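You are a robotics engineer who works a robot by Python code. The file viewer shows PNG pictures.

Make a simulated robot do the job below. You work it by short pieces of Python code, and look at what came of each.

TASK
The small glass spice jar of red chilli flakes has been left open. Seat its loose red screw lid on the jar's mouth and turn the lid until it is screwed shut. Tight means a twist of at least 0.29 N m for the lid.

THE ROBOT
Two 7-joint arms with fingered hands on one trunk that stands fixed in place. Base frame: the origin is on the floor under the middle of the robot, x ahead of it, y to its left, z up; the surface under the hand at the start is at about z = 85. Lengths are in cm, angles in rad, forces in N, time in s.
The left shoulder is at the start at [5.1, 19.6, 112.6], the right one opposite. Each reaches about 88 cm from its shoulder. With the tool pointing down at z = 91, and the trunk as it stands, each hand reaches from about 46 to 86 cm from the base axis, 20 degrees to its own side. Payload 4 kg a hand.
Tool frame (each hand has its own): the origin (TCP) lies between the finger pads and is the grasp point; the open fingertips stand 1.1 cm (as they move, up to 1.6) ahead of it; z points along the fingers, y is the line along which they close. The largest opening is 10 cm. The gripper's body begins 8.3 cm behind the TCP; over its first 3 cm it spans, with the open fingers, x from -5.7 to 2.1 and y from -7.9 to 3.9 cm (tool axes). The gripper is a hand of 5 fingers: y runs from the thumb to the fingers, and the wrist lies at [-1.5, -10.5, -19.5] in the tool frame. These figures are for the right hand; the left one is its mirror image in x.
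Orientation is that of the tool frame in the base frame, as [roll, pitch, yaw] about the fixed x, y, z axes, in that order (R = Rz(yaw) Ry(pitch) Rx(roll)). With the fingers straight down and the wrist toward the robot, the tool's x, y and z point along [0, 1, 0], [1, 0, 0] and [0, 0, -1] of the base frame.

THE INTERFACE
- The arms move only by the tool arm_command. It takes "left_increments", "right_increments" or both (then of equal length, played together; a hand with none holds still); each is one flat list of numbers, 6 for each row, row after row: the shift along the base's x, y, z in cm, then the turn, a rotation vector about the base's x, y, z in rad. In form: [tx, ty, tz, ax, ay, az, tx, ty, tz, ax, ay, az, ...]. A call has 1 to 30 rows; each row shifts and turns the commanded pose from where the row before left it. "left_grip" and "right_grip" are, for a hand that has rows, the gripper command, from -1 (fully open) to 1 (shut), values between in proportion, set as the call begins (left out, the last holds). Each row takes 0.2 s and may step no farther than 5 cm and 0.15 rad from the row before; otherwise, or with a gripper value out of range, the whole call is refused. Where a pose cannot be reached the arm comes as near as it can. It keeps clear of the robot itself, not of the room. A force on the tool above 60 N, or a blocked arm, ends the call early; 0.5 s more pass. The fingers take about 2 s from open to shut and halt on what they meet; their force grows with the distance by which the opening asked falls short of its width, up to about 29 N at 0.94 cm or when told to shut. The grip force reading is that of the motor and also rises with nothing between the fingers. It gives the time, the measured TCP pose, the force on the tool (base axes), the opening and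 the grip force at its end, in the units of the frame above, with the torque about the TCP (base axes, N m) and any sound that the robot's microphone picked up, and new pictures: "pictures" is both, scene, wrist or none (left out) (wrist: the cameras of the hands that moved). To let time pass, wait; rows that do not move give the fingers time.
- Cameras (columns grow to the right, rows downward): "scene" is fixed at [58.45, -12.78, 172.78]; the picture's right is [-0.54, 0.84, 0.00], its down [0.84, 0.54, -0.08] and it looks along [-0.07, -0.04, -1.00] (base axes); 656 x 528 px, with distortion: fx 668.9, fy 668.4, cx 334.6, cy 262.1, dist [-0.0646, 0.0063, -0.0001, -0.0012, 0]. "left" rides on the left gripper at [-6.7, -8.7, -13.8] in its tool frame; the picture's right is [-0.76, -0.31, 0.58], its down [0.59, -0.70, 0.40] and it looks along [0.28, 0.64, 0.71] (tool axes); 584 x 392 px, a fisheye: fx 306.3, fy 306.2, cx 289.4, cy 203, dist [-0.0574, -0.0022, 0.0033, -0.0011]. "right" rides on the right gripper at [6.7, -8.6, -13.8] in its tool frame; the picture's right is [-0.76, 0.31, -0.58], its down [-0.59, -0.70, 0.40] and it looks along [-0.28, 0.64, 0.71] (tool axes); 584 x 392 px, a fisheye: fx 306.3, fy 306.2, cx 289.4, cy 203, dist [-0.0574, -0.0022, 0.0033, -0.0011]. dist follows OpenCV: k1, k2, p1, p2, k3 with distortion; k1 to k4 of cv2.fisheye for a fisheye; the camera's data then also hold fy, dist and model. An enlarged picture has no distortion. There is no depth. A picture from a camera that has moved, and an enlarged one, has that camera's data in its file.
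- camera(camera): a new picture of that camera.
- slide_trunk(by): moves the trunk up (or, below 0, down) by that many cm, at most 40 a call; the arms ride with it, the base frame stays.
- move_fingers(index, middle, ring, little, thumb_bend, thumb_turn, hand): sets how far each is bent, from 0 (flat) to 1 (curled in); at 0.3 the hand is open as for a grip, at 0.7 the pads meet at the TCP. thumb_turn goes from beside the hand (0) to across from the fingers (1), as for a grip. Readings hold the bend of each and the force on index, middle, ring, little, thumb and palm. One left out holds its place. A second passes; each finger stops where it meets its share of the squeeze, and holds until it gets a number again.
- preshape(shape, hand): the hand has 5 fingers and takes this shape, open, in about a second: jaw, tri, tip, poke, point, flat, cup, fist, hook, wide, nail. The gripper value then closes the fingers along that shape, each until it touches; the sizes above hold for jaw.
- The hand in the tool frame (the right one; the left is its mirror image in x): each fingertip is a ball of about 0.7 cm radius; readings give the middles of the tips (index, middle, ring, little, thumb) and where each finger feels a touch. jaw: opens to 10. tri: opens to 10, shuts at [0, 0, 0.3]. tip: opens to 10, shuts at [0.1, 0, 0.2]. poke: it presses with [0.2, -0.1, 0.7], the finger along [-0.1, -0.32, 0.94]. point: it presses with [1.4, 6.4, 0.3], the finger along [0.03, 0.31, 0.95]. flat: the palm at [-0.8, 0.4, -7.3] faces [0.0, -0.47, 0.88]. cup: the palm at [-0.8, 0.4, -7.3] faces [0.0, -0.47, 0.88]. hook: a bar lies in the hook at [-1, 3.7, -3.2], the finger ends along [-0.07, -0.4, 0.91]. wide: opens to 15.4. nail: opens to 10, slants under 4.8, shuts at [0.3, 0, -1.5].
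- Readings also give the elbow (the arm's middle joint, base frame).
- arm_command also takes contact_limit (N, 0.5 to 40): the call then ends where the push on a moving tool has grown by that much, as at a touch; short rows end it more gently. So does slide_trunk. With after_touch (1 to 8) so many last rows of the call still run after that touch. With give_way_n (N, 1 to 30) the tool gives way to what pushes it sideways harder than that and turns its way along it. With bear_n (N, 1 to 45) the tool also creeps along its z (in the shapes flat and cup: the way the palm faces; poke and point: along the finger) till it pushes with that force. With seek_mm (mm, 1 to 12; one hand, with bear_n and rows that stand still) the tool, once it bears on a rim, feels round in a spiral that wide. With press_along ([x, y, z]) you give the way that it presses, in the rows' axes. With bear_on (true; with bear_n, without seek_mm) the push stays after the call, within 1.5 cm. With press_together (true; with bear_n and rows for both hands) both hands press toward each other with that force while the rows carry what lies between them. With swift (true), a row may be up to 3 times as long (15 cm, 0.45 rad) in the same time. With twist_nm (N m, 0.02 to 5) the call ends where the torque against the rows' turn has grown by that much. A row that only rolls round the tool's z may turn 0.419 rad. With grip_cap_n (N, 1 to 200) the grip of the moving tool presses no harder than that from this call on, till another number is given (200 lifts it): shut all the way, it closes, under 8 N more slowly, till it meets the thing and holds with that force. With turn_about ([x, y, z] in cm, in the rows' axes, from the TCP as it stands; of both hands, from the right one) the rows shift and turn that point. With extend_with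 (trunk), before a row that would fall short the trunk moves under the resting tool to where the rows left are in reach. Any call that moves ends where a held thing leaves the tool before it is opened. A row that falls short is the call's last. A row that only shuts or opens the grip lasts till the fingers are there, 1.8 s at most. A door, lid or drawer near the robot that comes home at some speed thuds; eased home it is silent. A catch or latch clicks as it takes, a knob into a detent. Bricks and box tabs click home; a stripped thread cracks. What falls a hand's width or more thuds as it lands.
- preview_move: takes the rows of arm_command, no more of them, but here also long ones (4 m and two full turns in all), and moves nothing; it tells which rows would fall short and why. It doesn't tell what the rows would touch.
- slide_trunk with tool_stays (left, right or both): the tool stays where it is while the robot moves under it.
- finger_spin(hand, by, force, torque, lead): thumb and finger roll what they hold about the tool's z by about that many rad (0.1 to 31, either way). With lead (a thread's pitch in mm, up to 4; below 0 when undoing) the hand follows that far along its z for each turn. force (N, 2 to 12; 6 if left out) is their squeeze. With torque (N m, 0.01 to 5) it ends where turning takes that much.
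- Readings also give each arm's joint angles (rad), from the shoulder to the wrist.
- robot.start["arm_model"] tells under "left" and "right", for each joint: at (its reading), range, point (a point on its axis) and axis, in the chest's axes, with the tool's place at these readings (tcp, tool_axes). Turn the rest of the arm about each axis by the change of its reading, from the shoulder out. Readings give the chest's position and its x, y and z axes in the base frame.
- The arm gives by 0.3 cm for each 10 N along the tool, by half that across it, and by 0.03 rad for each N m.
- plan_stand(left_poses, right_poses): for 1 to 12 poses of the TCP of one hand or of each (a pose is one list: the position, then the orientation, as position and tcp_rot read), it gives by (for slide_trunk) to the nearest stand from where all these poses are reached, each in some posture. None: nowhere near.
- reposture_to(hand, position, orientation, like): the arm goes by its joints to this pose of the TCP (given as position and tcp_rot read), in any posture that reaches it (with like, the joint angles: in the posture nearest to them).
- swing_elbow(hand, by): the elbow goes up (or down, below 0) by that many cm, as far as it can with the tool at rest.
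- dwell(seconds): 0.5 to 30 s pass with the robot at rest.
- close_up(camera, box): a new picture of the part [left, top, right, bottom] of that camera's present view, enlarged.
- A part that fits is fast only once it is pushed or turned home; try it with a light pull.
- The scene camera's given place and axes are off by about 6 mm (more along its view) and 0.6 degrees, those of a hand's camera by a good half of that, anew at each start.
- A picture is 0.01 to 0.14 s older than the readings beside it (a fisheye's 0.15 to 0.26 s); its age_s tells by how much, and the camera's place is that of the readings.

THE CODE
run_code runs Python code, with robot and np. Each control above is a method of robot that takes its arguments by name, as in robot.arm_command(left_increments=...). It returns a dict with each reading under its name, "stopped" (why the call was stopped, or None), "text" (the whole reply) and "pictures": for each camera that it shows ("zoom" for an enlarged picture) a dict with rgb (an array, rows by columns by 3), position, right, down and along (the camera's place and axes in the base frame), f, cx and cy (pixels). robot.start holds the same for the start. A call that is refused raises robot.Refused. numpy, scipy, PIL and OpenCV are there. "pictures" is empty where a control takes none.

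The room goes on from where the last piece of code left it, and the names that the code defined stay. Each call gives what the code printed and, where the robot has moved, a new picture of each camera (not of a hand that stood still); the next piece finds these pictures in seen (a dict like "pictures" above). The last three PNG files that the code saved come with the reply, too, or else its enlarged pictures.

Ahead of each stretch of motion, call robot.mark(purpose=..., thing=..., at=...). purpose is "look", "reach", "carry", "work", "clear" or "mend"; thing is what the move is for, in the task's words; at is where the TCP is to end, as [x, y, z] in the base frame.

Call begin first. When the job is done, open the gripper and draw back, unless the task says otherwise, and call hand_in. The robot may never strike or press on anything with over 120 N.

Request:
begin()

```text
The code runs in /workdir/runs/start0.
time_s: 0.0
left_position: [58.83, 6.26, 106.87]
left_tcp_rot: [3.141, 0.001, 1.571]
left_contact_force: [0.0, -0.8, -0.3]
left_moment: [-0.01, 0.0, 0.0]
left_grip_width: 9.98
left_grasp_force: 0.1
left_shape: jaw
left_bend: [0.3, 0.3, 0.3, 0.3, 0.3, 0.98]
left_finger forces: [0.1, 0.0, 0.0, 0.1, 0.1, 0.1]
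left_fingertips: [[-0.63, 5.45, -0.06], [1.08, 5.76, 0.46], [2.82, 5.77, -0.01], [4.33, 5.4, -2.11], [0.01, -5.77, 0.36]]
left_joint angles: [1.349, 0.295, -0.686, 1.756, 0.644, -2.011, 0.799]
left_elbow: [37.6, 27.57, 104.29]
right_position: [53.68, -35.18, 114.61]
right_tcp_rot: [-3.141, 0.0, 1.571]
right_contact_force: [0.1, -0.5, 0.2]
right_moment: [0.03, -0.01, 0.05]
right_grip_width: 10.01
right_grasp_force: 0.0
right_shape: jaw
right_bend: [0.3, 0.3, 0.3, 0.3, 0.3, 0.98]
right_finger forces: [0.0, 0.0, 0.1, 0.0, 0.0, 0.0]
right_fingertips: [[0.66, 5.52, 0.05], [-1.1, 5.71, 0.41], [-2.79, 5.78, 0.04], [-4.33, 5.27, -2.11], [0.01, -5.82, 0.32]]
right_joint angles: [1.372, 0.934, -0.412, 1.758, 1.1, -1.936, 0.422]
right_elbow: [26.19, -46.66, 108.87]
trunk travel left (down, up): [-32.5, 42.2]
chest position: [3.1, -0.11, 112.77]
chest axes: [[0.9946, -0.0002, -0.1036], [0.0002, 1.0, 0.0001], [0.1036, -0.0001, 0.9946]]
at 0 s; pictures: scene, right, left
```

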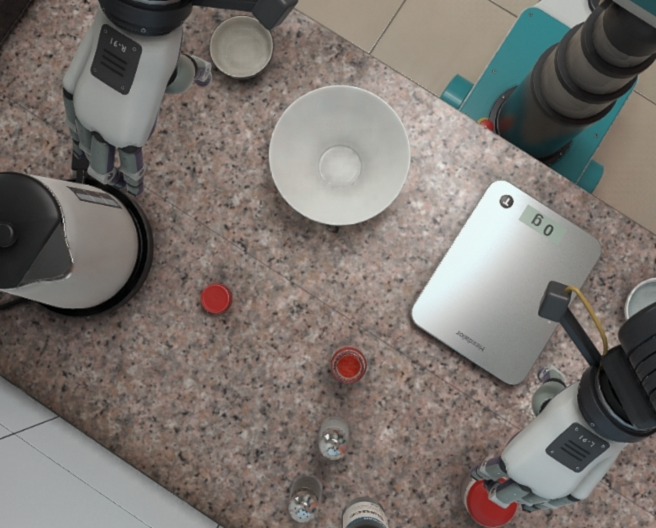

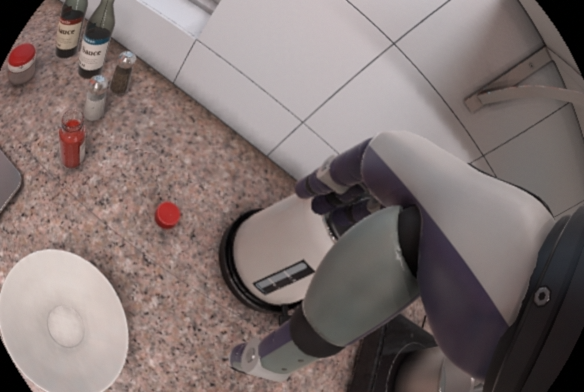

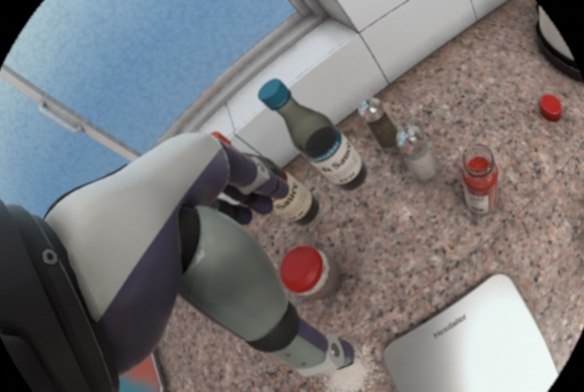

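```python
import pprint
s=robot.start
print(s.keys())
for k,v in s['pictures'].items():
    print(k,{a:b for a,b in v.items() if a!='rgb'})
pprint.pprint(s['arm_model'])
z1=robot.close_up(camera='scene',box=[295,320,405,410])
z2=robot.close_up(camera='scene',box=[165,255,275,345])
z3=robot.close_up(camera='left',box=[425,135,540,225])
for z in (z1,z2,z3):
    print(z['text'])
    print({a:b for a,b in z['pictures']['zoom'].items() if a!='rgb'}, z['pictures']['zoom']['rgb'].shape)
```

```text
dict_keys(['stopped', 'text', 'time_s', 'left_position', 'left_tcp_rot', 'left_contact_force', 'left_moment', 'left_grip_width', 'left_grasp_force', 'left_shape', 'left_bend', 'left_finger forces', 'left_fingertips', 'left_joint angles', 'left_elbow', 'right_position', 'right_tcp_rot', 'right_contact_force', 'right_moment', 'right_grip_width', 'right_grasp_force', 'right_shape', 'right_bend', 'right_finger forces', 'right_fingertips', 'right_joint angles', 'right_elbow', 'trunk travel left (down, up)', 'chest position', 'chest axes', 'pictures', 'arm_model'])
scene {'position': array([ 58.45, -12.78, 172.78]), 'right': array([-0.5441,  0.839 ,  0.    ]), 'down': array([ 0.8363,  0.5423, -0.0812]), 'along': array([-0.0681, -0.0442, -0.9967]), 'f': 668.9, 'cx': 334.6, 'cy': 262.1, 'fy': 668.4, 'dist': array([-0.0646,  0.0063, -0.0001, -0.0012,  0.    ]), 'model': 'radial', 'age_s': 0.106}
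right {'position': array([ 45.14, -28.35, 128.26]), 'right': array([ 0.3078, -0.7552,  0.5787]), 'down': array([-0.7031, -0.5904, -0.3964]), 'along': array([ 0.6411, -0.2849, -0.7127]), 'f': 306.3, 'cx': 289.4, 'cy': 203.0, 'fy': 306.2, 'dist': array([-0.0574, -0.0022,  0.0033, -0.0011]), 'model': 'fisheye', 'age_s': 0.171}
left {'position': array([ 50.16,  -0.43, 120.71]), 'right': array([-0.3082, -0.7558, -0.5778]), 'down': array([-0.7024,  0.5903, -0.3977]), 'along': array([ 0.6417,  0.2833, -0.7128]), 'f': 306.3, 'cx': 289.4, 'cy': 203.0, 'fy': 306.2, 'dist': array([-0.0574, -0.0022,  0.0033, -0.0011]), 'model': 'fisheye', 'age_s': 0.218}
{'left': {'at': [1.34949, 0.29514, -0.68557, 1.75528, 0.6442, -2.0101, 0.79936],
          'axis': [[0.0, -1.0, 0.0001],
                   [0.2191, 0.0001, 0.9757],
                   [-0.9335, -0.2908, 0.2097],
                   [0.0808, -0.7406, -0.667],
                   [-0.1721, 0.6488, -0.7412],
                   [-0.5249, -0.6971, -0.4883],
                   [-0.6813, 0.0002, 0.732]],
          'point': [[1.95, 12.53, 0.03],
                    [1.95, 19.63, 0.02],
                    [11.56, 22.62, -2.13],
                    [35.05, 27.77, -5.0],
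                    [39.78, 21.72, 2.29],
                    [43.49, 7.74, 18.26],
                    [47.23, 7.74, 14.23]],
          'range': [[-1.15192, 2.96706],
                    [-0.40143, 2.56563],
                    [-2.56563, 2.56563],
                    [0.03491, 2.51327],
                    [-2.86234, 2.86234],
                    [-2.00713, 2.00713],
                    [-3.00197, 3.00197]],
          'slides': [False, False, False, False, False, False, False],
          'tcp': [55.97, 6.24, -0.04],
          'tool_axes': [[0.0002, 1.0, -0.0001],
                        [0.9946, -0.0002, 0.1035],
                        [0.1035, -0.0001, -0.9946]]},
 'right': {'at': [1.37113, 0.9341, -0.4126, 1.75685, 1.09921, -1.9354, 0.42202],
           'axis': [[0.0, -1.0, 0.0001],
                    [-0.198, -0.0001, -0.9802],
                    [0.5827, -0.8041, -0.1176],
                    [-0.6427, -0.5446, 0.5389],
                    [0.3811, 0.383, 0.8415],
                    [0.3002, -0.9121, 0.2792],
                    [0.6811, 0.0, -0.7322]],
           'point': [[1.95, -12.51, 0.03],
                     [1.95, -19.61, 0.03],
                     [7.95, -27.89, -1.18],
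                     [23.46, -46.48, -1.47],
                     [29.34, -44.87, 7.18],
                     [37.55, -36.62, 25.3],
                     [41.3, -36.62, 21.28]],
           'range': [[-1.15192, 2.96706],
                     [-0.40143, 2.56563],
                     [-2.56563, 2.56563],
                     [0.03491, 2.51327],
                     [-2.86234, 2.86234],
                     [-2.00713, 2.00713],
                     [-3.00197, 3.00197]],
           'slides': [False, False, False, False, False, False, False],
           'tcp': [50.03, -35.12, 7.0],
           'tool_axes': [[-0.0003, 1.0, -0.0003],
                         [0.9946, 0.0004, 0.1033],
                         [0.1033, -0.0003, -0.9946]]}}
5.81 times; it has an f, cx and cy of its own
{'position': array([ 58.45, -12.78, 172.78]), 'right': array([-0.5441,  0.839 ,  0.    ]), 'down': array([ 0.8363,  0.5423, -0.0812]), 'along': array([-0.0681, -0.0442, -0.9967]), 'f': 3888.9, 'cx': 237.6, 'cy': -337.1, 'age_s': 0.106} (527, 656, 3)
5.83 times; it has an f, cx and cy of its own
{'position': array([ 58.45, -12.78, 172.78]), 'right': array([-0.5441,  0.839 ,  0.    ]), 'down': array([ 0.8363,  0.5423, -0.0812]), 'along': array([-0.0681, -0.0442, -0.9967]), 'f': 3899.8, 'cx': 998.1, 'cy': 41.3, 'age_s': 0.106} (527, 656, 3)
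2.70 times; it has an f, cx and cy of its own
{'position': array([ 50.16,  -0.43, 120.71]), 'right': array([-0.3082, -0.7558, -0.5778]), 'down': array([-0.7024,  0.5903, -0.3977]), 'along': array([ 0.6417,  0.2833, -0.7128]), 'f': 827.8, 'cx': -398.9, 'cy': 383.1, 'age_s': 0.218} (584, 584, 3)
at 0 s; pictures: 002_zoom.png, 003_zoom.png, 004_zoom.png
```

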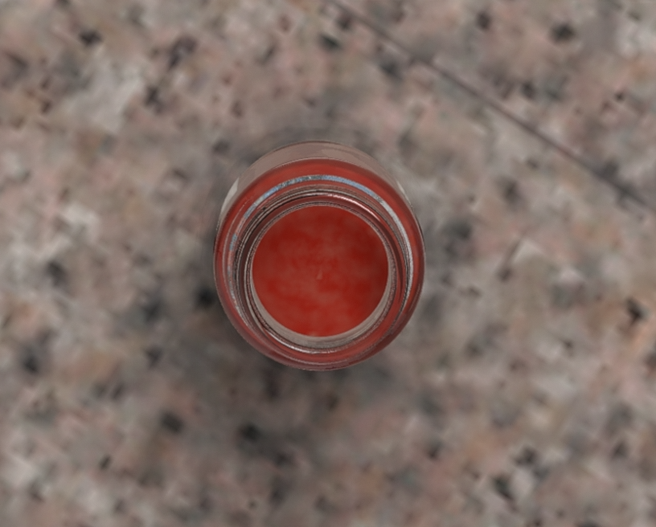

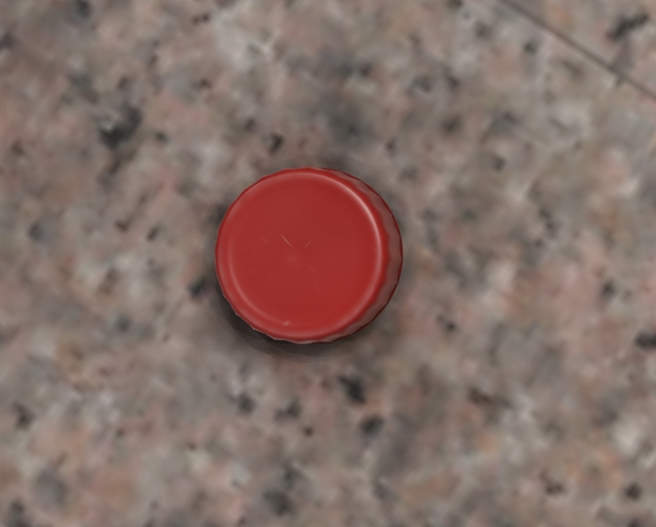

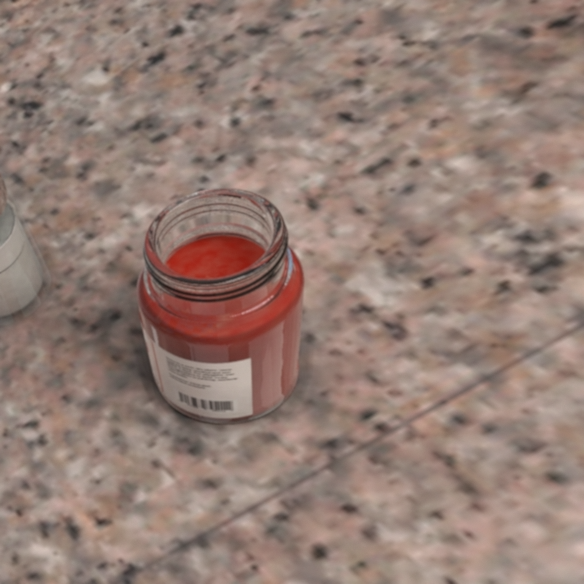

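```python
from PIL import Image
z4=robot.close_up(camera='right',box=[40,105,110,175])
z5=robot.close_up(camera='right',box=[140,188,195,243])
z6=robot.close_up(camera='left',box=[522,80,578,136])
for z in (z4,z5,z6):
    print(z['text'])
    print({a:b for a,b in z['pictures']['zoom'].items() if a!='rgb'}, z['pictures']['zoom']['rgb'].shape)
```

```text
3.55 times; it has an f, cx and cy of its own
{'position': array([ 45.14, -28.35, 128.26]), 'right': array([ 0.3078, -0.7552,  0.5787]), 'down': array([-0.7031, -0.5904, -0.3964]), 'along': array([ 0.6411, -0.2849, -0.7127]), 'f': 1087.5, 'cx': 1328.0, 'cy': 611.0, 'age_s': 0.171} (584, 584, 3)
7.11 times; it has an f, cx and cy of its own
{'position': array([ 45.14, -28.35, 128.26]), 'right': array([ 0.3078, -0.7552,  0.5787]), 'down': array([-0.7031, -0.5904, -0.3964]), 'along': array([ 0.6411, -0.2849, -0.7127]), 'f': 2178.6, 'cx': 1233.1, 'cy': 192.2, 'age_s': 0.171} (584, 584, 3)
2.46 times; it has an f, cx and cy of its own
{'position': array([ 50.16,  -0.43, 120.71]), 'right': array([-0.3082, -0.7558, -0.5778]), 'down': array([-0.7024,  0.5903, -0.3977]), 'along': array([ 0.6417,  0.2833, -0.7128]), 'f': 753.6, 'cx': -780.1, 'cy': 695.0, 'age_s': 0.218} (584, 584, 3)
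at 0 s; pictures: 005_zoom.png, 006_zoom.png, 007_zoom.png
```

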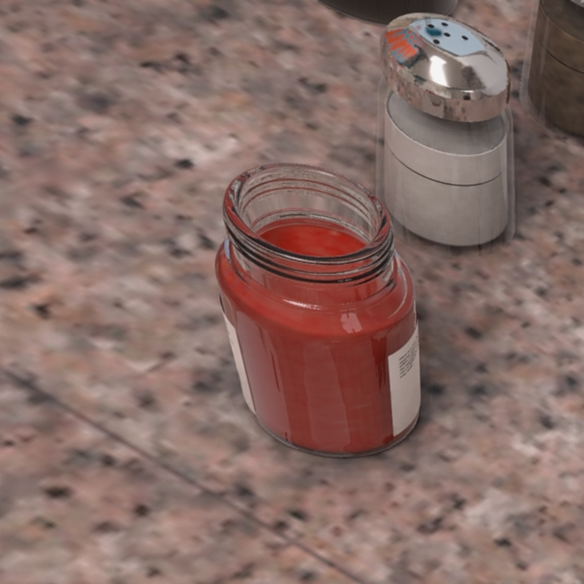

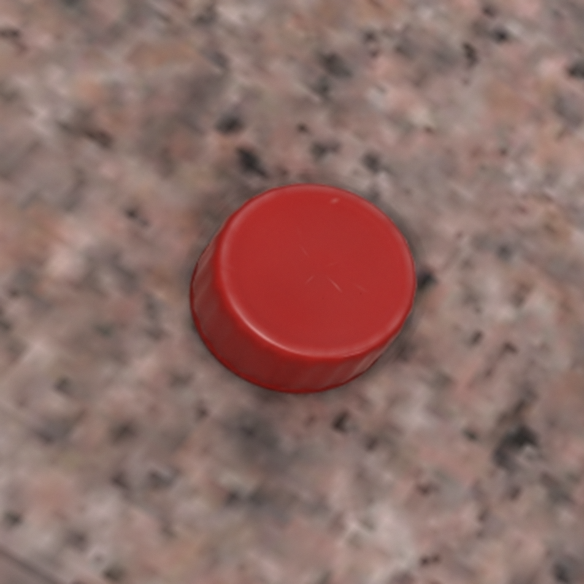

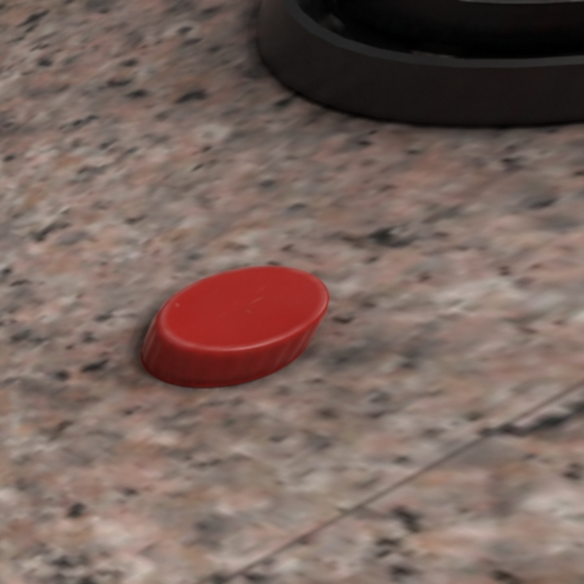

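```python
import cv2
from scipy.spatial.transform import Rotation as Rot
from scipy.optimize import least_squares
def Z(z): return z['pictures']['zoom']
def ray(p,u,v):
    if 'dist' in p and p.get('model') in('radial','fisheye'):
        K=np.array([[p['f'],0,p['cx']],[0,p.get('fy',p['f']),p['cy']],[0,0,1.]])
        pt=np.array([[[u,v]]],float)
        if p['model']=='fisheye': x,y=cv2.fisheye.undistortPoints(pt,K,np.array(p['dist'],float))[0,0]
        else: x,y=cv2.undistortPoints(pt,K,np.array(p['dist'],float))[0,0]
    else:
        x=(u-p['cx'])/p['f'];y=(v-p['cy'])/p['f']
    d=x*p['right']+y*p['down']+p['along']
    return np.array(p['position'],float),d/np.linalg.norm(d)
def proj(p,X):
    X=np.atleast_2d(X)-p['position']
    c=np.stack([X@p['right'],X@p['down'],X@p['along']],1)
    if 'dist' in p and p.get('model') in('radial','fisheye'):
        K=np.array([[p['f'],0,p['cx']],[0,p.get('fy',p['f']),p['cy']],[0,0,1.]])
        if p['model']=='fisheye': return cv2.fisheye.projectPoints(c[:,None,:],np.zeros(3),np.zeros(3),K,np.array(p['dist'],float))[0][:,0]
        return cv2.projectPoints(c[:,None,:],np.zeros(3),np.zeros(3),K,np.array(p['dist'],float))[0][:,0]
    return np.stack([p['cx']+p['f']*c[:,0]/c[:,2],p['cy']+p['f']*c[:,1]/c[:,2]],1)
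def tri(rs):
    A=np.zeros((3,3));b=np.zeros(3)
    for o,d in rs:
        M=np.eye(3)-np.outer(d,d);A+=M;b+=M@o
    X=np.linalg.solve(A,b)
    return X,[round(float(np.linalg.norm(np.cross(X-o,d))),2) for o,d in rs]
def onz(p,u,v,z):
    o,d=ray(p,u,v);return o+d*(z-o[2])/d[2]
print('lid top',tri([ray(Z(z2),300,255),ray(Z(z5),315,270),ray(Z(z6),242,308)]))
print('jar mouth',tri([ray(Z(z1),320,277),ray(Z(z3),216,236),ray(Z(z4),308,213)]))
print('jar mouth',tri([ray(Z(z3),216,236),ray(Z(z4),308,213)]))
print('lid top',tri([ray(Z(z5),315,270),ray(Z(z6),242,308)]))
for z in (86,86.5,87): print(z,onz(Z(z2),300,255,z),onz(Z(z5),315,270,z),onz(Z(z6),242,308,z))
for z in (92,93,94): print(z,onz(Z(z1),320,277,z),onz(Z(z3),216,236,z),onz(Z(z4),308,213,z))
```

```text
lid top (array([ 65.1521383 , -27.29879732,  87.58226707]), [0.58, 0.63, 0.06])
jar mouth (array([62.72544362, -9.05060218, 95.72243468]), [0.84, 0.3, 0.61])
jar mouth (array([62.99123438, -9.48866063, 95.45533619]), [0.14, 0.14])
lid top (array([ 65.636814  , -27.81889285,  86.93309971]), [0.18, 0.18])
86 [ 64.96196534 -27.05382036  86.        ] [ 66.30980138 -27.81580611  86.        ] [ 65.8572443  -28.49718508  86.        ]
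86.5 [ 64.92444537 -26.97157894  86.5       ] [ 66.05933047 -27.82212643  86.5       ] [ 65.63112438 -28.09287529  86.5       ]
87 [ 64.8869254  -26.88933752  87.        ] [ 65.80885956 -27.82844676  87.        ] [ 65.40500447 -27.68856551  87.        ]
92 [62.64552833 -8.0419492  92.        ] [ 64.56642247 -10.69422313  92.        ] [65.05031897 -7.46738526 92.        ]
93 [62.59359062 -8.10060296 93.        ] [ 64.06463137 -10.33670926  93.        ] [64.50122027 -8.04329852 93.        ]
94 [62.54165291 -8.15925673 94.        ] [63.56284028 -9.97919539 94.        ] [63.95212156 -8.61921178 94.        ]
at 0 s; pictures: none, as the robot has not moved
```

```python
P0=s['pictures']
def ortho(p,x0,x1,y0,y1,res,z=85.):
    xs=np.arange(x1,x0,-res); ys=np.arange(y1,y0,-res)
    XX,YY=np.meshgrid(xs,ys,indexing='ij')
    X=np.stack([XX.ravel(),YY.ravel(),np.full(XX.size,z)],1)
    uv=proj(p,X).reshape(len(xs),len(ys),2).astype(np.float32)
    return cv2.remap(p['rgb'],uv[...,0],uv[...,1],cv2.INTER_LINEAR),xs,ys
ims=[]
for k in ('scene','left','right'):
    im,xs,ys=ortho(P0[k],30,95,-55,35,0.1)
    im=im.copy()
    for x in range(30,96,10): cv2.line(im,(0,int((95-x)*10)),(900,int((95-x)*10)),(0,255,0),1); cv2.putText(im,str(x),(2,int((95-x)*10)-2),0,0.5,(255,255,0),1)
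    for y in range(-50,36,10): cv2.line(im,(int((35-y)*10),0),(int((35-y)*10),650),(0,255,0),1); cv2.putText(im,str(y),(int((35-y)*10)+2,12),0,0.5,(255,255,0),1)
    Image.fromarray(im).save(f'ortho_{k}.png')
```

```text
at 0 s; pictures: ortho_scene.png, ortho_left.png, ortho_right.png
```

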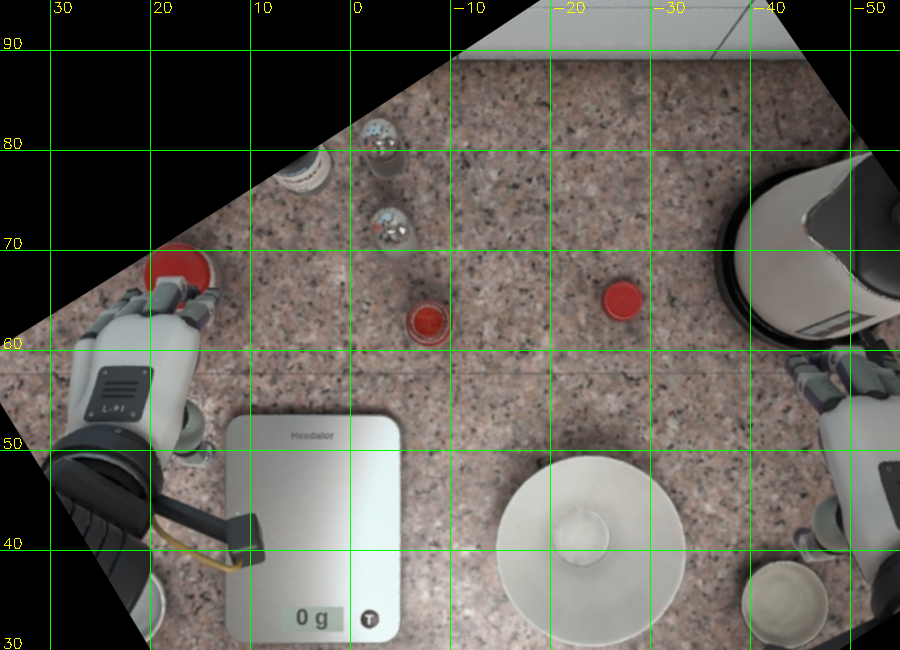

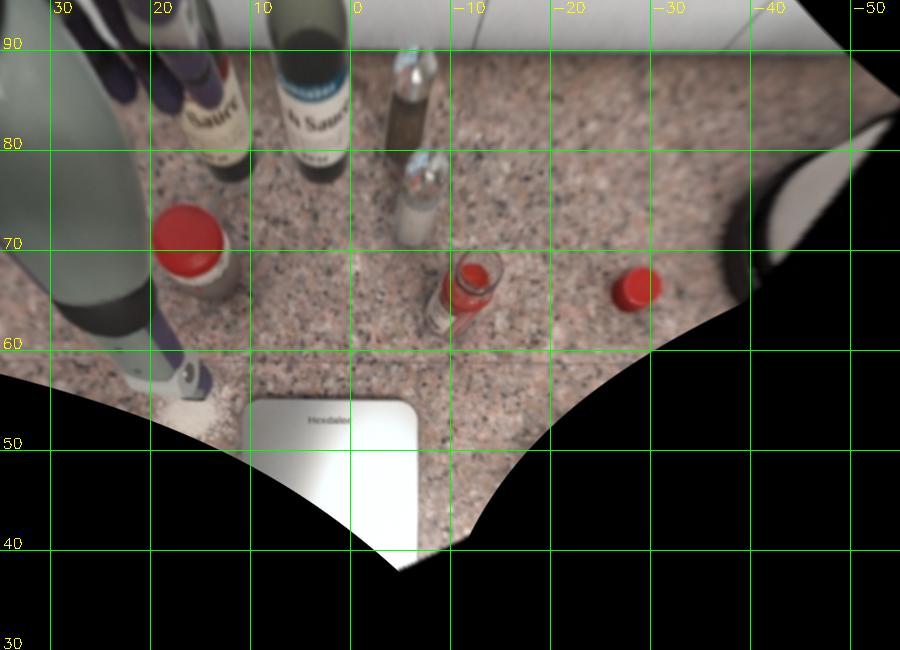

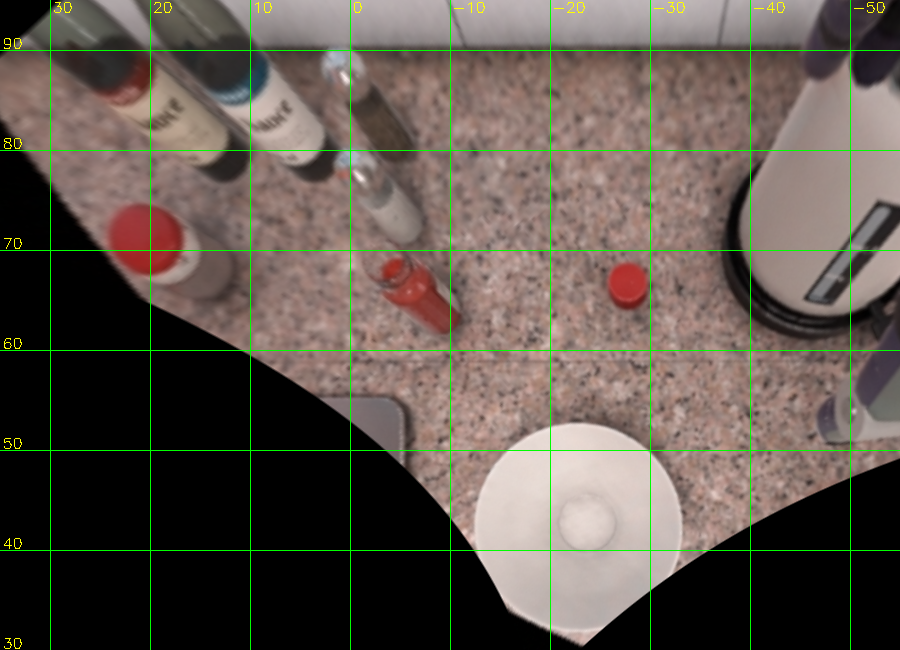

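```python
def gray(im,s1=1.0,s2=10):
    g=im.astype(np.float32).mean(2); return cv2.GaussianBlur(g,(0,0),s1)-cv2.GaussianBlur(g,(0,0),s2)
def match(pa,pb,centers,z=85.,half=2.5,srch=2.5,res=0.07,thr=0.6,s1=1.5):
    out=[]
    for (x,y) in centers:
        a,xa,ya=ortho(pa,x-half,x+half,y-half,y+half,res,z)
        b,xb,yb=ortho(pb,x-half-srch,x+half+srch,y-half-srch,y+half+srch,res,z)
        if (a.sum(2)==0).any(): continue
        r=cv2.matchTemplate(gray(b,s1),gray(a,s1),cv2.TM_CCOEFF_NORMED)
        i,j=np.unravel_index(np.argmax(r),r.shape)
        if r[i,j]<thr or i in(0,r.shape[0]-1) or j in(0,r.shape[1]-1): continue
        di=0.5*(r[i-1,j]-r[i+1,j])/(r[i-1,j]-2*r[i,j]+r[i+1,j]); dj=0.5*(r[i,j-1]-r[i,j+1])/(r[i,j-1]-2*r[i,j]+r[i,j+1])
        dx=xb[0]-(i+di)*res-xa[0]; dy=yb[0]-(j+dj)*res-ya[0]
        out.append((proj(pa,[x,y,z])[0],proj(pb,[x+dx,y+dy,z])[0],(x,y,dx,dy,r[i,j])))
    return out
def free(x,y):
    if x>86: return False
    if x<58 and -9<y<20: return False
    if np.hypot(x-42,y+23)<14: return False
    if y<-34 and x>57: return False
    if np.hypot(x-66,y+28)<5.5: return False
    if 58<x<73 and -17<y<0.5: return False
    if x>67 and y>-11.5: return False
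    if y>9: return False
    return True
cs=[(x,y) for x in np.arange(38,88,3.) for y in np.arange(-46,14,3.) if free(x,y)]
M={}
for a,b in (('left','scene'),('right','scene'),('left','right')):
    M[a,b]=match(P0[a],P0[b],cs)
    A=np.array([m[2] for m in M[a,b]]); print(a,b,len(A)); print(np.round(A[::4],2))
```

```text
left scene 70
[[ 50.   -10.    -1.25   1.21   0.95]
 [ 56.   -16.    -1.09   1.11   0.94]
 [ 59.   -19.    -0.99   1.05   0.96]
 [ 62.   -22.    -0.93   1.02   0.93]
 [ 62.     8.    -1.16   1.6    0.97]
 [ 65.     5.    -1.1    1.55   0.93]
 [ 68.   -19.    -0.86   1.12   0.95]
 [ 71.   -22.    -0.8    1.07   0.95]
 [ 74.   -28.    -0.69   0.96   0.9 ]
 [ 74.   -16.    -0.81   1.22   0.96]
 [ 77.   -28.    -0.67   1.05   0.88]
 [ 77.   -16.    -0.78   1.24   0.95]
 [ 80.   -28.    -0.61   1.01   0.84]
 [ 80.   -16.    -0.75   1.26   0.92]
 [ 83.   -28.    -0.58   1.05   0.87]
 [ 83.   -16.    -0.74   1.27   0.88]
 [ 86.   -28.    -0.56   1.06   0.82]
 [ 86.   -16.    -0.68   1.29   0.8 ]]
right scene 91
[[ 47.   -40.    -1.28   0.61   0.97]
 [ 50.   -40.    -1.26   0.61   0.98]
 [ 53.   -40.    -1.23   0.63   0.98]
 [ 53.   -10.    -1.26   0.9    0.98]
 [ 56.   -34.    -1.21   0.68   0.98]
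 [ 56.   -22.    -1.21   0.77   0.97]
 [ 56.   -10.    -1.22   0.88   0.98]
 [ 59.   -25.    -1.2    0.75   0.98]
 [ 62.   -34.    -1.18   0.7    0.97]
 [ 62.     5.    -1.18   1.03   0.93]
 [ 65.     2.    -1.17   0.99   0.9 ]
 [ 68.   -22.    -1.15   0.79   0.96]
 [ 71.   -25.    -1.17   0.77   0.93]
 [ 74.   -31.    -1.15   0.76   0.97]
 [ 74.   -19.    -1.14   0.81   0.96]
 [ 77.   -31.    -1.16   0.77   0.94]
 [ 77.   -19.    -1.16   0.8    0.93]
 [ 80.   -31.    -1.16   0.74   0.93]
 [ 80.   -19.    -1.17   0.79   0.92]
 [ 83.   -31.    -1.18   0.78   0.9 ]
 [ 83.   -19.    -1.14   0.8    0.92]
 [ 86.   -31.    -1.17   0.79   0.9 ]
 [ 86.   -19.    -1.17   0.83   0.89]]
left right 67
[[ 5.0e+01 -1.0e+01  3.0e-02  3.0e-01  9.4e-01]
 [ 5.6e+01 -1.6e+01  1.3e-01  2.7e-01  9.6e-01]
 [ 5.9e+01 -1.9e+01  2.0e-01  2.5e-01  9.8e-01]
 [ 6.2e+01  2.0e+00  6.0e-02  5.0e-01  9.6e-01]
 [ 6.5e+01  2.0e+00  9.0e-02  5.2e-01  9.4e-01]
 [ 6.8e+01 -2.2e+01  3.2e-01  2.6e-01  9.8e-01]
 [ 7.1e+01 -2.5e+01  4.0e-01  2.5e-01  9.6e-01]
 [ 7.4e+01 -3.1e+01  4.9e-01  1.6e-01  9.4e-01]
 [ 7.4e+01 -1.9e+01  3.8e-01  3.4e-01  9.7e-01]
 [ 7.7e+01 -3.1e+01  5.1e-01  1.7e-01  9.3e-01]
 [ 7.7e+01 -1.9e+01  4.0e-01  3.6e-01  9.5e-01]
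 [ 8.0e+01 -3.1e+01  5.7e-01  1.8e-01  9.4e-01]
 [ 8.0e+01 -1.9e+01  4.5e-01  3.8e-01  9.5e-01]
 [ 8.3e+01 -3.1e+01  6.1e-01  2.1e-01  9.5e-01]
 [ 8.3e+01 -1.9e+01  4.7e-01  3.9e-01  9.7e-01]
 [ 8.6e+01 -3.1e+01  6.3e-01  2.2e-01  9.1e-01]
 [ 8.6e+01 -1.9e+01  5.1e-01  4.3e-01  9.2e-01]]
at 0 s; pictures: none, as the robot has not moved
```

```python
names=['scene','left','right']
def camR(p): return np.stack([p['right'],p['down'],p['along']],1)
def corr(p,c):
    q=dict(p); R=camR(p); R2=R@Rot.from_rotvec(c[3:]).as_matrix()
    q['position']=np.array(p['position'])+R@c[:3]; q['right'],q['down'],q['along']=R2.T
    return q
def camdir(p,uv):
    o,d=ray(p,*uv); return camR(p).T@d
OBS=[]
for (a,b),ms in M.items():
    OBS.append((a,P0[a],np.array([camdir(P0[a],m[0]) for m in ms]),b,P0[b],np.array([camdir(P0[b],m[1]) for m in ms])))
def hit(p,c,D,z):
    q=corr(p,c); d=D@camR(q).T; return q['position']+d*((z-q['position'][2])/d[:,2])[:,None]
sig={'scene':np.array([.35,.35,.6]+[np.radians(.4)]*3),'left':np.array([.2]*3+[np.radians(.22)]*3),'right':np.array([.2]*3+[np.radians(.22)]*3)}
def res(v,zs=0.5):
    C={n:v[6*i:6*i+6] for i,n in enumerate(names)}; z=v[18]; r=[]
    for a,pa,Da,b,pb,Db in OBS:
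        r.append(((hit(pa,C[a],Da,z)-hit(pb,C[b],Db,z))[:,:2]/0.04).ravel())
    for n in names: r.append(C[n]/sig[n])
    r.append([(z-85)/zs])
    return np.concatenate(r)
sol=least_squares(res,np.r_[np.zeros(18),85.],loss='soft_l1')
v=sol.x; C={n:v[6*i:6*i+6] for i,n in enumerate(names)}
print(C,v[18],np.std(sol.fun)); cov=np.linalg.inv(sol.jac.T@sol.jac); print(np.sqrt(np.diag(cov)).round(4))
S=lambda z:corr(Z(z),C['scene']); L=lambda z:corr(Z(z),C['left']); R_=lambda z:corr(Z(z),C['right'])
print('lid top',tri([ray(S(z2),300,255),ray(R_(z5),315,270),ray(L(z6),242,308)]))
print('jar mouth',tri([ray(S(z1),320,277),ray(L(z3),216,236),ray(R_(z4),308,213)]))
```

```text
{'scene': array([-0.35408632, -0.18012662,  1.3129934 , -0.0062003 , -0.01248333,
        0.00326955]), 'left': array([-0.38488731,  0.10378243, -0.04170194, -0.00130071,  0.00592039,
       -0.0059131 ]), 'right': array([ 0.02894253,  0.04818752,  0.1151786 , -0.00386724, -0.00136416,
        0.00022247])} 85.23743877897888 0.3521911990466115
[0.2544 0.21   0.5579 0.0018 0.0028 0.0032 0.2737 0.1796 0.1584 0.0019
 0.0016 0.0024 0.1831 0.179  0.1834 0.002  0.0015 0.0024 0.3551]
lid top (array([ 65.69145351, -27.91042925,  86.87509376]), [0.12, 0.04, 0.09])
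jar mouth (array([63.23178204, -9.42257541, 95.0527182 ]), [0.13, 0.14, 0.02])
at 0 s; pictures: none, as the robot has not moved
```

```python
def ring(c,r,z,n=90):
    t=np.linspace(0,2*np.pi,n); return np.stack([c[0]+r*np.cos(t),c[1]+r*np.sin(t),np.full(n,z)],1)
def overlay(p,rings,pts=()):
    im=p['rgb'].copy()
    cols=[(0,255,0),(0,255,255),(255,255,0),(0,0,255),(255,0,255),(255,255,255)]
    for i,rg in enumerate(rings):
        for u,v in proj(p,rg): cv2.circle(im,(int(round(u)),int(round(v))),1,cols[i%6],-1)
    for X in pts:
        u,v=proj(p,X)[0]; cv2.drawMarker(im,(int(round(u)),int(round(v))),(0,255,0),cv2.MARKER_CROSS,10,1)
    return im
def row(ims):
    h=max(i.shape[0] for i in ims); return np.hstack([np.pad(i,((0,h-i.shape[0]),(0,0),(0,0))) for i in ims])
J=np.array([63.23,-9.42]); Ld=np.array([65.69,-27.91])
jr=[ring(J,1.65,95.05),ring(J,2.2,92.3),ring(J,2.2,85.4)]
Image.fromarray(row([overlay(p,jr) for p in (S(z1),L(z3),R_(z4))])).save('a.png')
lr=[ring(Ld,1.85,86.87),ring(Ld,1.9,85.24)]
Image.fromarray(row([overlay(p,lr) for p in (S(z2),L(z6),R_(z5))])).save('b.png')
```

```text
at 0 s; pictures: a.png, b.png
```

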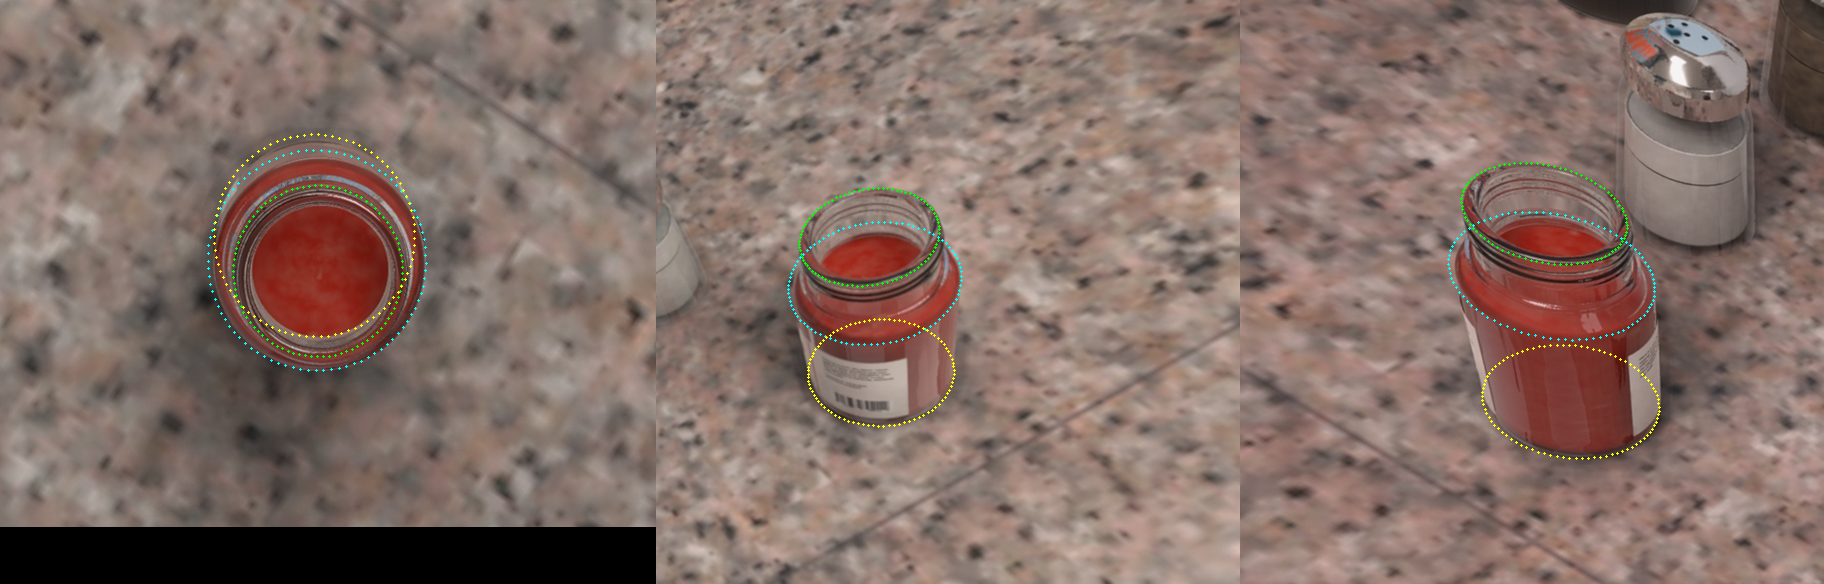

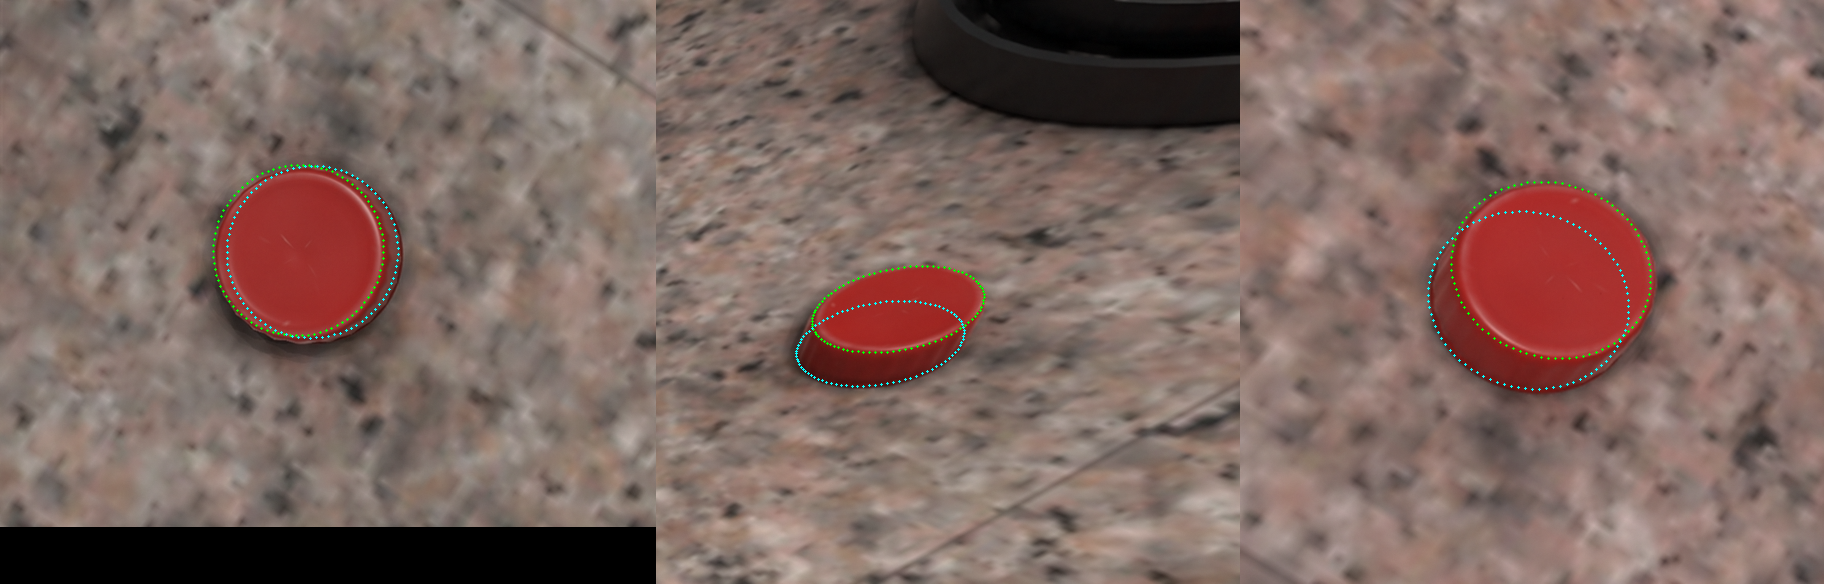

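```python
Sc,Lc,Rc=[corr(P0[n],C[n]) for n in names]
print('salt top',tri([ray(Sc,335,440),ray(Lc,411,134),ray(Rc,99,81)]))
print('pepper top',tri([ray(Sc,301,508),ray(Lc,370,104),ray(Rc,127,57)]))
print('other jar',tri([ray(Sc,491,503),ray(Lc,302,269),ray(Rc,21,55)]))
print('scale corner',tri([ray(Sc,414,315),ray(Lc,503,277)]))
for z in (90,92,94,96): print('bowl',z,onz(Sc,340,155,z),onz(Rc,63,322,z))
for z in (100,105,110): print('kettle knob',z,onz(Sc,3,234,z), 'spout', onz(Sc,70,275,z))
def Rdown(psi):
    y=np.array([np.cos(psi),np.sin(psi),0]); z=np.array([0,0,-1.]); return np.stack([np.cross(y,z),y,z],1)
def Rside(a,p):
    z=np.array([np.cos(a)*np.cos(p),np.sin(a)*np.cos(p),-np.sin(p)]); y=np.array([-np.sin(a),np.cos(a),0]); return np.stack([np.cross(y,z),y,z],1)
def rpy(R): return Rot.from_matrix(R).as_euler('xyz')
def Rof(r,h): return Rot.from_euler('xyz',r[h+'_tcp_rot']).as_matrix()
def inc(p0,R0,p1,R1): return list(np.array(p1)-np.array(p0))+list(Rot.from_matrix(R1@R0.T).as_rotvec())
d=np.radians
pl,Rl=np.array(s['left_position']),Rof(s,'left'); pr,Rr=np.array(s['right_position']),Rof(s,'right')
for a in (-50,-65,-80):
    R1=Rside(d(a),d(20)); g=np.array([63.25,-9.42,90.3]); pre=g-10*R1[:,2]+[0,0,3]
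    r=robot.preview_move(left_increments=inc(pl,Rl,pre,R1)+inc(pre,R1,g,R1)); print(a,r['text'])
print(r.keys())
p1=np.array([65.7,-27.9,87.]);p2=np.array([63.25,-9.42,97.])
for ps in (60,90,120,150):
    rows=inc(pr,Rr,p1+[0,0,10],Rdown(d(20)))+[0,0,-10,0,0,0]+[0,0,12,0,0,0]+inc(p1+[0,0,12],Rdown(d(20)),p2,Rdown(d(ps)))+[0,0,0,0,0,-d(30)]*(ps//30+3)
    r=robot.preview_move(right_increments=rows); print(ps,r['text'])
```

```text
salt top (array([71.40909293, -6.21818541, 93.87211997]), [0.24, 0.06, 0.29])
pepper top (array([79.83401003, -5.15036642, 93.37810449]), [0.12, 0.12, 0.14])
other jar (array([67.88294892, 14.10669282, 89.99831731]), [0.15, 0.16, 0.15])
scale corner (array([53.74957712, -5.62602271, 87.14137416]), [0.13, 0.13])
bowl 90 [ 42.26555455 -24.08053911  90.        ] [ 43.2092836  -23.85756218  90.        ]
bowl 92 [ 42.66162396 -23.81429096  92.        ] [ 43.31299316 -24.09727364  92.        ]
bowl 94 [ 43.05769337 -23.54804281  94.        ] [ 43.41670272 -24.3369851   94.        ]
bowl 96 [ 43.45376278 -23.28179467  96.        ] [ 43.52041228 -24.57669655  96.        ]
kettle knob 100 [ 71.48700499 -49.20060239 100.        ] spout [ 71.106747  -40.2928405 100.       ]
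kettle knob 105 [ 70.57183226 -46.68487734 105.        ] spout [ 70.21817095 -38.40015815 105.        ]
kettle knob 110 [ 69.65665952 -44.16915229 110.        ] spout [ 69.32959491 -36.50747581 110.        ]
-50 every row is in reach
left fingertips at the last pose, as now bent (base frame): [[67.6, -6.1, 90.9], [67.6, -5.8, 89.2], [67.1, -5.0, 87.8], [65.2, -3.3, 87.1], [59.0, -13.4, 90.3]]
-65 every row is in reach
left fingertips at the last pose, as now bent (base frame): [[68.3, -7.3, 90.9], [68.4, -7.0, 89.2], [68.1, -6.1, 87.8], [66.7, -4.0, 87.1], [58.1, -12.2, 90.3]]
-80 every row is in reach
left fingertips at the last pose, as now bent (base frame): [[68.7, -8.7, 91.0], [68.8, -8.5, 89.2], [68.8, -7.5, 87.8], [67.9, -5.1, 87.1], [57.6, -10.7, 90.3]]
dict_keys(['stopped', 'text', 'every row is in reach', 'left fingertips at the last pose, as now bent (base frame)', 'pictures'])
60 right hand would fall short: row 9 (row 9: the arm would meet the other arm; short by 0.0 cm and 0.314 rad; the last pose is in reach with the trunk moved by -5.0 cm; with extend_with the robot looks for a place from which the rows are in reach)
right fingertips at the last pose, as now bent (base frame): [[63.8, -14.9, 97.0], [62.1, -15.1, 96.6], [60.4, -15.1, 97.0], [58.9, -14.7, 99.1], [63.2, -3.6, 96.7]]
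90 right hand would fall short: row 10 (row 10: the arm would meet the other arm; short by 0.0 cm and 0.314 rad; the last pose is in reach with the trunk moved by -5.0 cm; with extend_with the robot looks for a place from which the rows are in reach)
right fingertips at the last pose, as now bent (base frame): [[63.8, -14.9, 97.0], [62.1, -15.1, 96.6], [60.4, -15.1, 97.0], [58.9, -14.7, 99.1], [63.2, -3.6, 96.7]]
120 right hand would fall short: row 11 (row 11: the arm would meet the other arm; short by 0.1 cm and 0.314 rad; the last pose is in reach with the trunk moved by -5.0 cm; with extend_with the robot looks for a place from which the rows are in reach)
right fingertips at the last pose, as now bent (base frame): [[63.8, -14.9, 97.0], [62.1, -15.1, 96.6], [60.4, -15.1, 97.0], [58.9, -14.7, 99.1], [63.2, -3.6, 96.7]]
150 right hand would fall short: row 4, 5, 12 (row 4: joint 6 at its end (1 is at the shoulder); short by 3.2 cm and 0.367 rad; the last pose is in reach with the trunk moved by -5.0 cm; with extend_with the robot looks for a place from which the rows are in reach)
right fingertips at the last pose, as now bent (base frame): [[63.8, -14.9, 97.0], [62.1, -15.1, 96.6], [60.4, -15.1, 97.0], [58.9, -14.7, 99.1], [63.2, -3.6, 96.7]]
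at 0 s; pictures: scene
```

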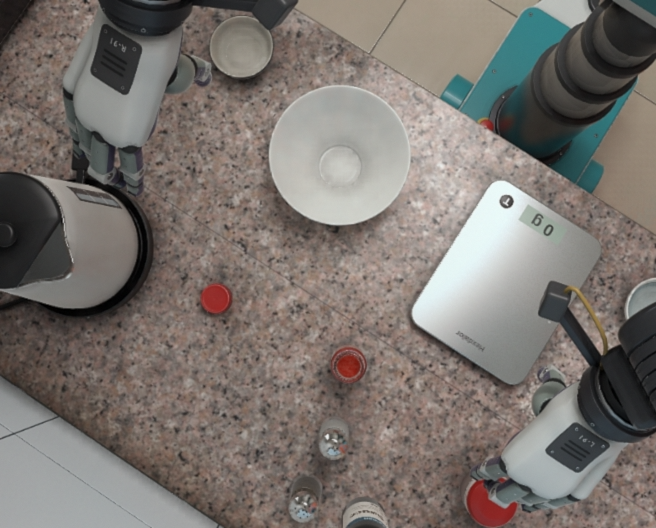

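```python
AM=s['arm_model']
def fk(h,q,cp,cR):
    m=AM[h]; R=np.eye(3); t=np.zeros(3); pts=[];axs=[]
    for i in range(7):
        a=R@np.array(m['axis'][i]); a/=np.linalg.norm(a); p=R@np.array(m['point'][i])+t
        pts.append(p);axs.append(a)
        Ri=Rot.from_rotvec(a*(q[i]-m['at'][i])).as_matrix(); R=Ri@R; t=Ri@(t-p)+p
    tcp=R@np.array(m['tcp'])+t; Rt=R@np.array(m['tool_axes']).T
    return cR@tcp+cp, cR@Rt, np.array(pts)@cR.T+cp, np.array(axs)@cR.T
cp=np.array(s['chest position']); cR=np.array(s['chest axes']).T
for h in('left','right'):
    o=fk(h,s[h+'_joint angles'],cp,cR); print(o[0],o[2].round(1))
def track(h,q,p1,R1,cp,n=40):
    q=np.array(q,float); p0,R0,_,_=fk(h,q,cp,cR); rv=Rot.from_matrix(R1@R0.T).as_rotvec(); rg=np.array(AM[h]['range'])
    for k in range(1,n+1):
        pt=p0+(p1-p0)*k/n; Rt=Rot.from_rotvec(rv*k/n).as_matrix()@R0
        for _ in range(4):
            p,R,pts,axs=fk(h,q,cp,cR)
            Jm=np.vstack([np.cross(axs,p-pts).T/30,axs.T]); e=np.r_[(pt-p)/30,Rot.from_matrix(Rt@R.T).as_rotvec()]
            q=np.clip(q+Jm.T@np.linalg.solve(Jm@Jm.T+1e-5*np.eye(6),e),rg[:,0],rg[:,1])
    p,R,pts,axs=fk(h,q,cp,cR)
    return q,pts,np.linalg.norm(p-p1)
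print('edge',onz(Sc,297,10,85.2),onz(Sc,656,235,85.2))
for dz in (0,8,15):
    c2=cp+[0,0,dz]
    q,pts,e=track('left',s['left_joint angles'],np.array([63.25,-9.42,90.3]),Rside(d(-70),d(20)),c2); print(dz,'L',q.round(2),pts[3].round(1),pts[5].round(1),round(e,2))
    q,pts,e=track('right',s['right_joint angles'],np.array([65.7,-27.9,87]),Rdown(d(25)),c2); print(dz,'R lid',q.round(2),pts[3].round(1),pts[5].round(1),round(e,2))
    for ps in (110,60,0,-20):
        q,pts,e=track('right',q,np.array([63.25,-9.42,95.3]),Rdown(d(ps)),c2); print(dz,'R',ps,q.round(2),pts[3].round(1),pts[5].round(1),round(e,2))
print(robot.plan_stand(left_poses=[[63.25,-9.42,90.3]+list(rpy(Rside(d(-70),d(20))))],right_poses=[[65.7,-27.9,87]+list(rpy(Rdown(d(25))))]+[[63.25,-9.42,95.3]+list(rpy(Rdown(d(p)))) for p in (110,60,0,-20)])['text'])
```

```text
[ 58.73661421   6.11407554 106.89949313] [[  5.   12.4 112.6]
 [  5.   19.5 112.6]
 [ 14.4  22.5 109.5]
 [ 37.4  27.6 104.2]
 [ 42.9  21.6 110.9]
 [ 48.2   7.6 126.4]
 [ 51.5   7.6 122. ]]
[ 53.54641896 -35.21090193 114.60622196] [[  5.  -12.6 112.6]
 [  5.  -19.7 112.6]
 [ 10.9 -28.  110.8]
 [ 26.3 -46.6 108.9]
 [ 33.  -45.  116.9]
 [ 43.  -36.7 134.1]
 [ 46.3 -36.7 129.7]]
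edge [ 27.67693807 -40.36606022  85.2       ] [27.72219586 15.84632489 85.2       ]
0 L [ 0.53  0.03 -0.48  1.73  0.24 -0.79  1.37] [21.8 19.3 82.5] [46.9  4.7 95.6] 0.0
0 R lid [ 0.97  0.71 -0.56  1.42  1.02 -1.28 -0.11] [ 27.3 -41.   97.1] [ 56.8 -33.7 106.5] 0.0
0 R 110 [ 1.43  0.25 -0.74  0.79  1.5  -1.85 -1.4 ] [ 38.4 -26.1 106.7] [ 68.3 -18.8 114.8] 0.0
0 R 60 [ 1.21  0.45 -0.67  1.41  1.23 -1.5  -0.39] [ 34.4 -33.  100.4] [ 59.3 -19.3 114.8] 0.0
0 R 0 [ 1.16  0.4  -0.76  1.68  0.57 -1.71  0.75] [ 34.3 -31.3  98.7] [ 52.7 -10.9 114.8] 0.0
0 R -20 [ 1.19  0.32 -0.8   1.64  0.4  -1.89  1.03] [ 35.4 -28.5  98.9] [ 52.8  -7.2 114.8] 0.0
8 L [ 0.46  0.05 -0.5   1.57  0.26 -0.57  1.31] [19.5 19.7 89.3] [46.9  4.7 95.6] 0.0
8 R lid [ 0.86  0.68 -0.58  1.34  0.99 -1.13 -0.17] [ 25.9 -40.1 102.3] [ 56.8 -33.7 106.5] 0.0
8 R 110 [ 1.32  0.25 -0.77  0.77  1.47 -1.75 -1.49] [ 37.5 -26.1 111. ] [ 68.3 -18.8 114.8] 0.0
8 R 60 [ 1.08  0.46 -0.7   1.39  1.19 -1.37 -0.46] [ 32.5 -33.2 104.7] [ 59.3 -19.3 114.8] 0.0
8 R 0 [ 0.99  0.39 -0.75  1.67  0.45 -1.58  0.72] [ 31.7 -30.9 101.8] [ 52.7 -10.9 114.8] 0.0
8 R -20 [ 1.01  0.3  -0.77  1.63  0.26 -1.77  1.01] [ 32.6 -27.9 101.6] [ 52.8  -7.2 114.8] 0.0
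15 L [ 0.44  0.05 -0.53  1.38  0.3  -0.36  1.26] [18.9 19.7 96. ] [46.9  4.7 95.6] 0.0
15 R lid [ 0.8   0.63 -0.6   1.22  0.98 -0.98 -0.25] [ 25.4 -38.6 107.2] [ 56.8 -33.7 106.5] 0.0
15 R 110 [ 1.26  0.21 -0.8   0.65  1.45 -1.65 -1.62] [ 37.  -24.8 115.9] [ 68.3 -18.8 114.8] 0.0
15 R 60 [ 0.98  0.45 -0.73  1.33  1.16 -1.26 -0.54] [ 31.  -32.7 109.1] [ 59.3 -19.3 114.8] 0.0
15 R 0 [ 0.86  0.36 -0.72  1.61  0.34 -1.45  0.69] [ 29.1 -30.  105.2] [ 52.7 -10.9 114.8] 0.0
15 R -20 [ 0.86  0.26 -0.73  1.57  0.13 -1.64  0.98] [ 29.8 -26.7 104.7] [ 52.8  -7.2 114.8] 0.0
by: -10.0
at 0 s; pictures: scene
```

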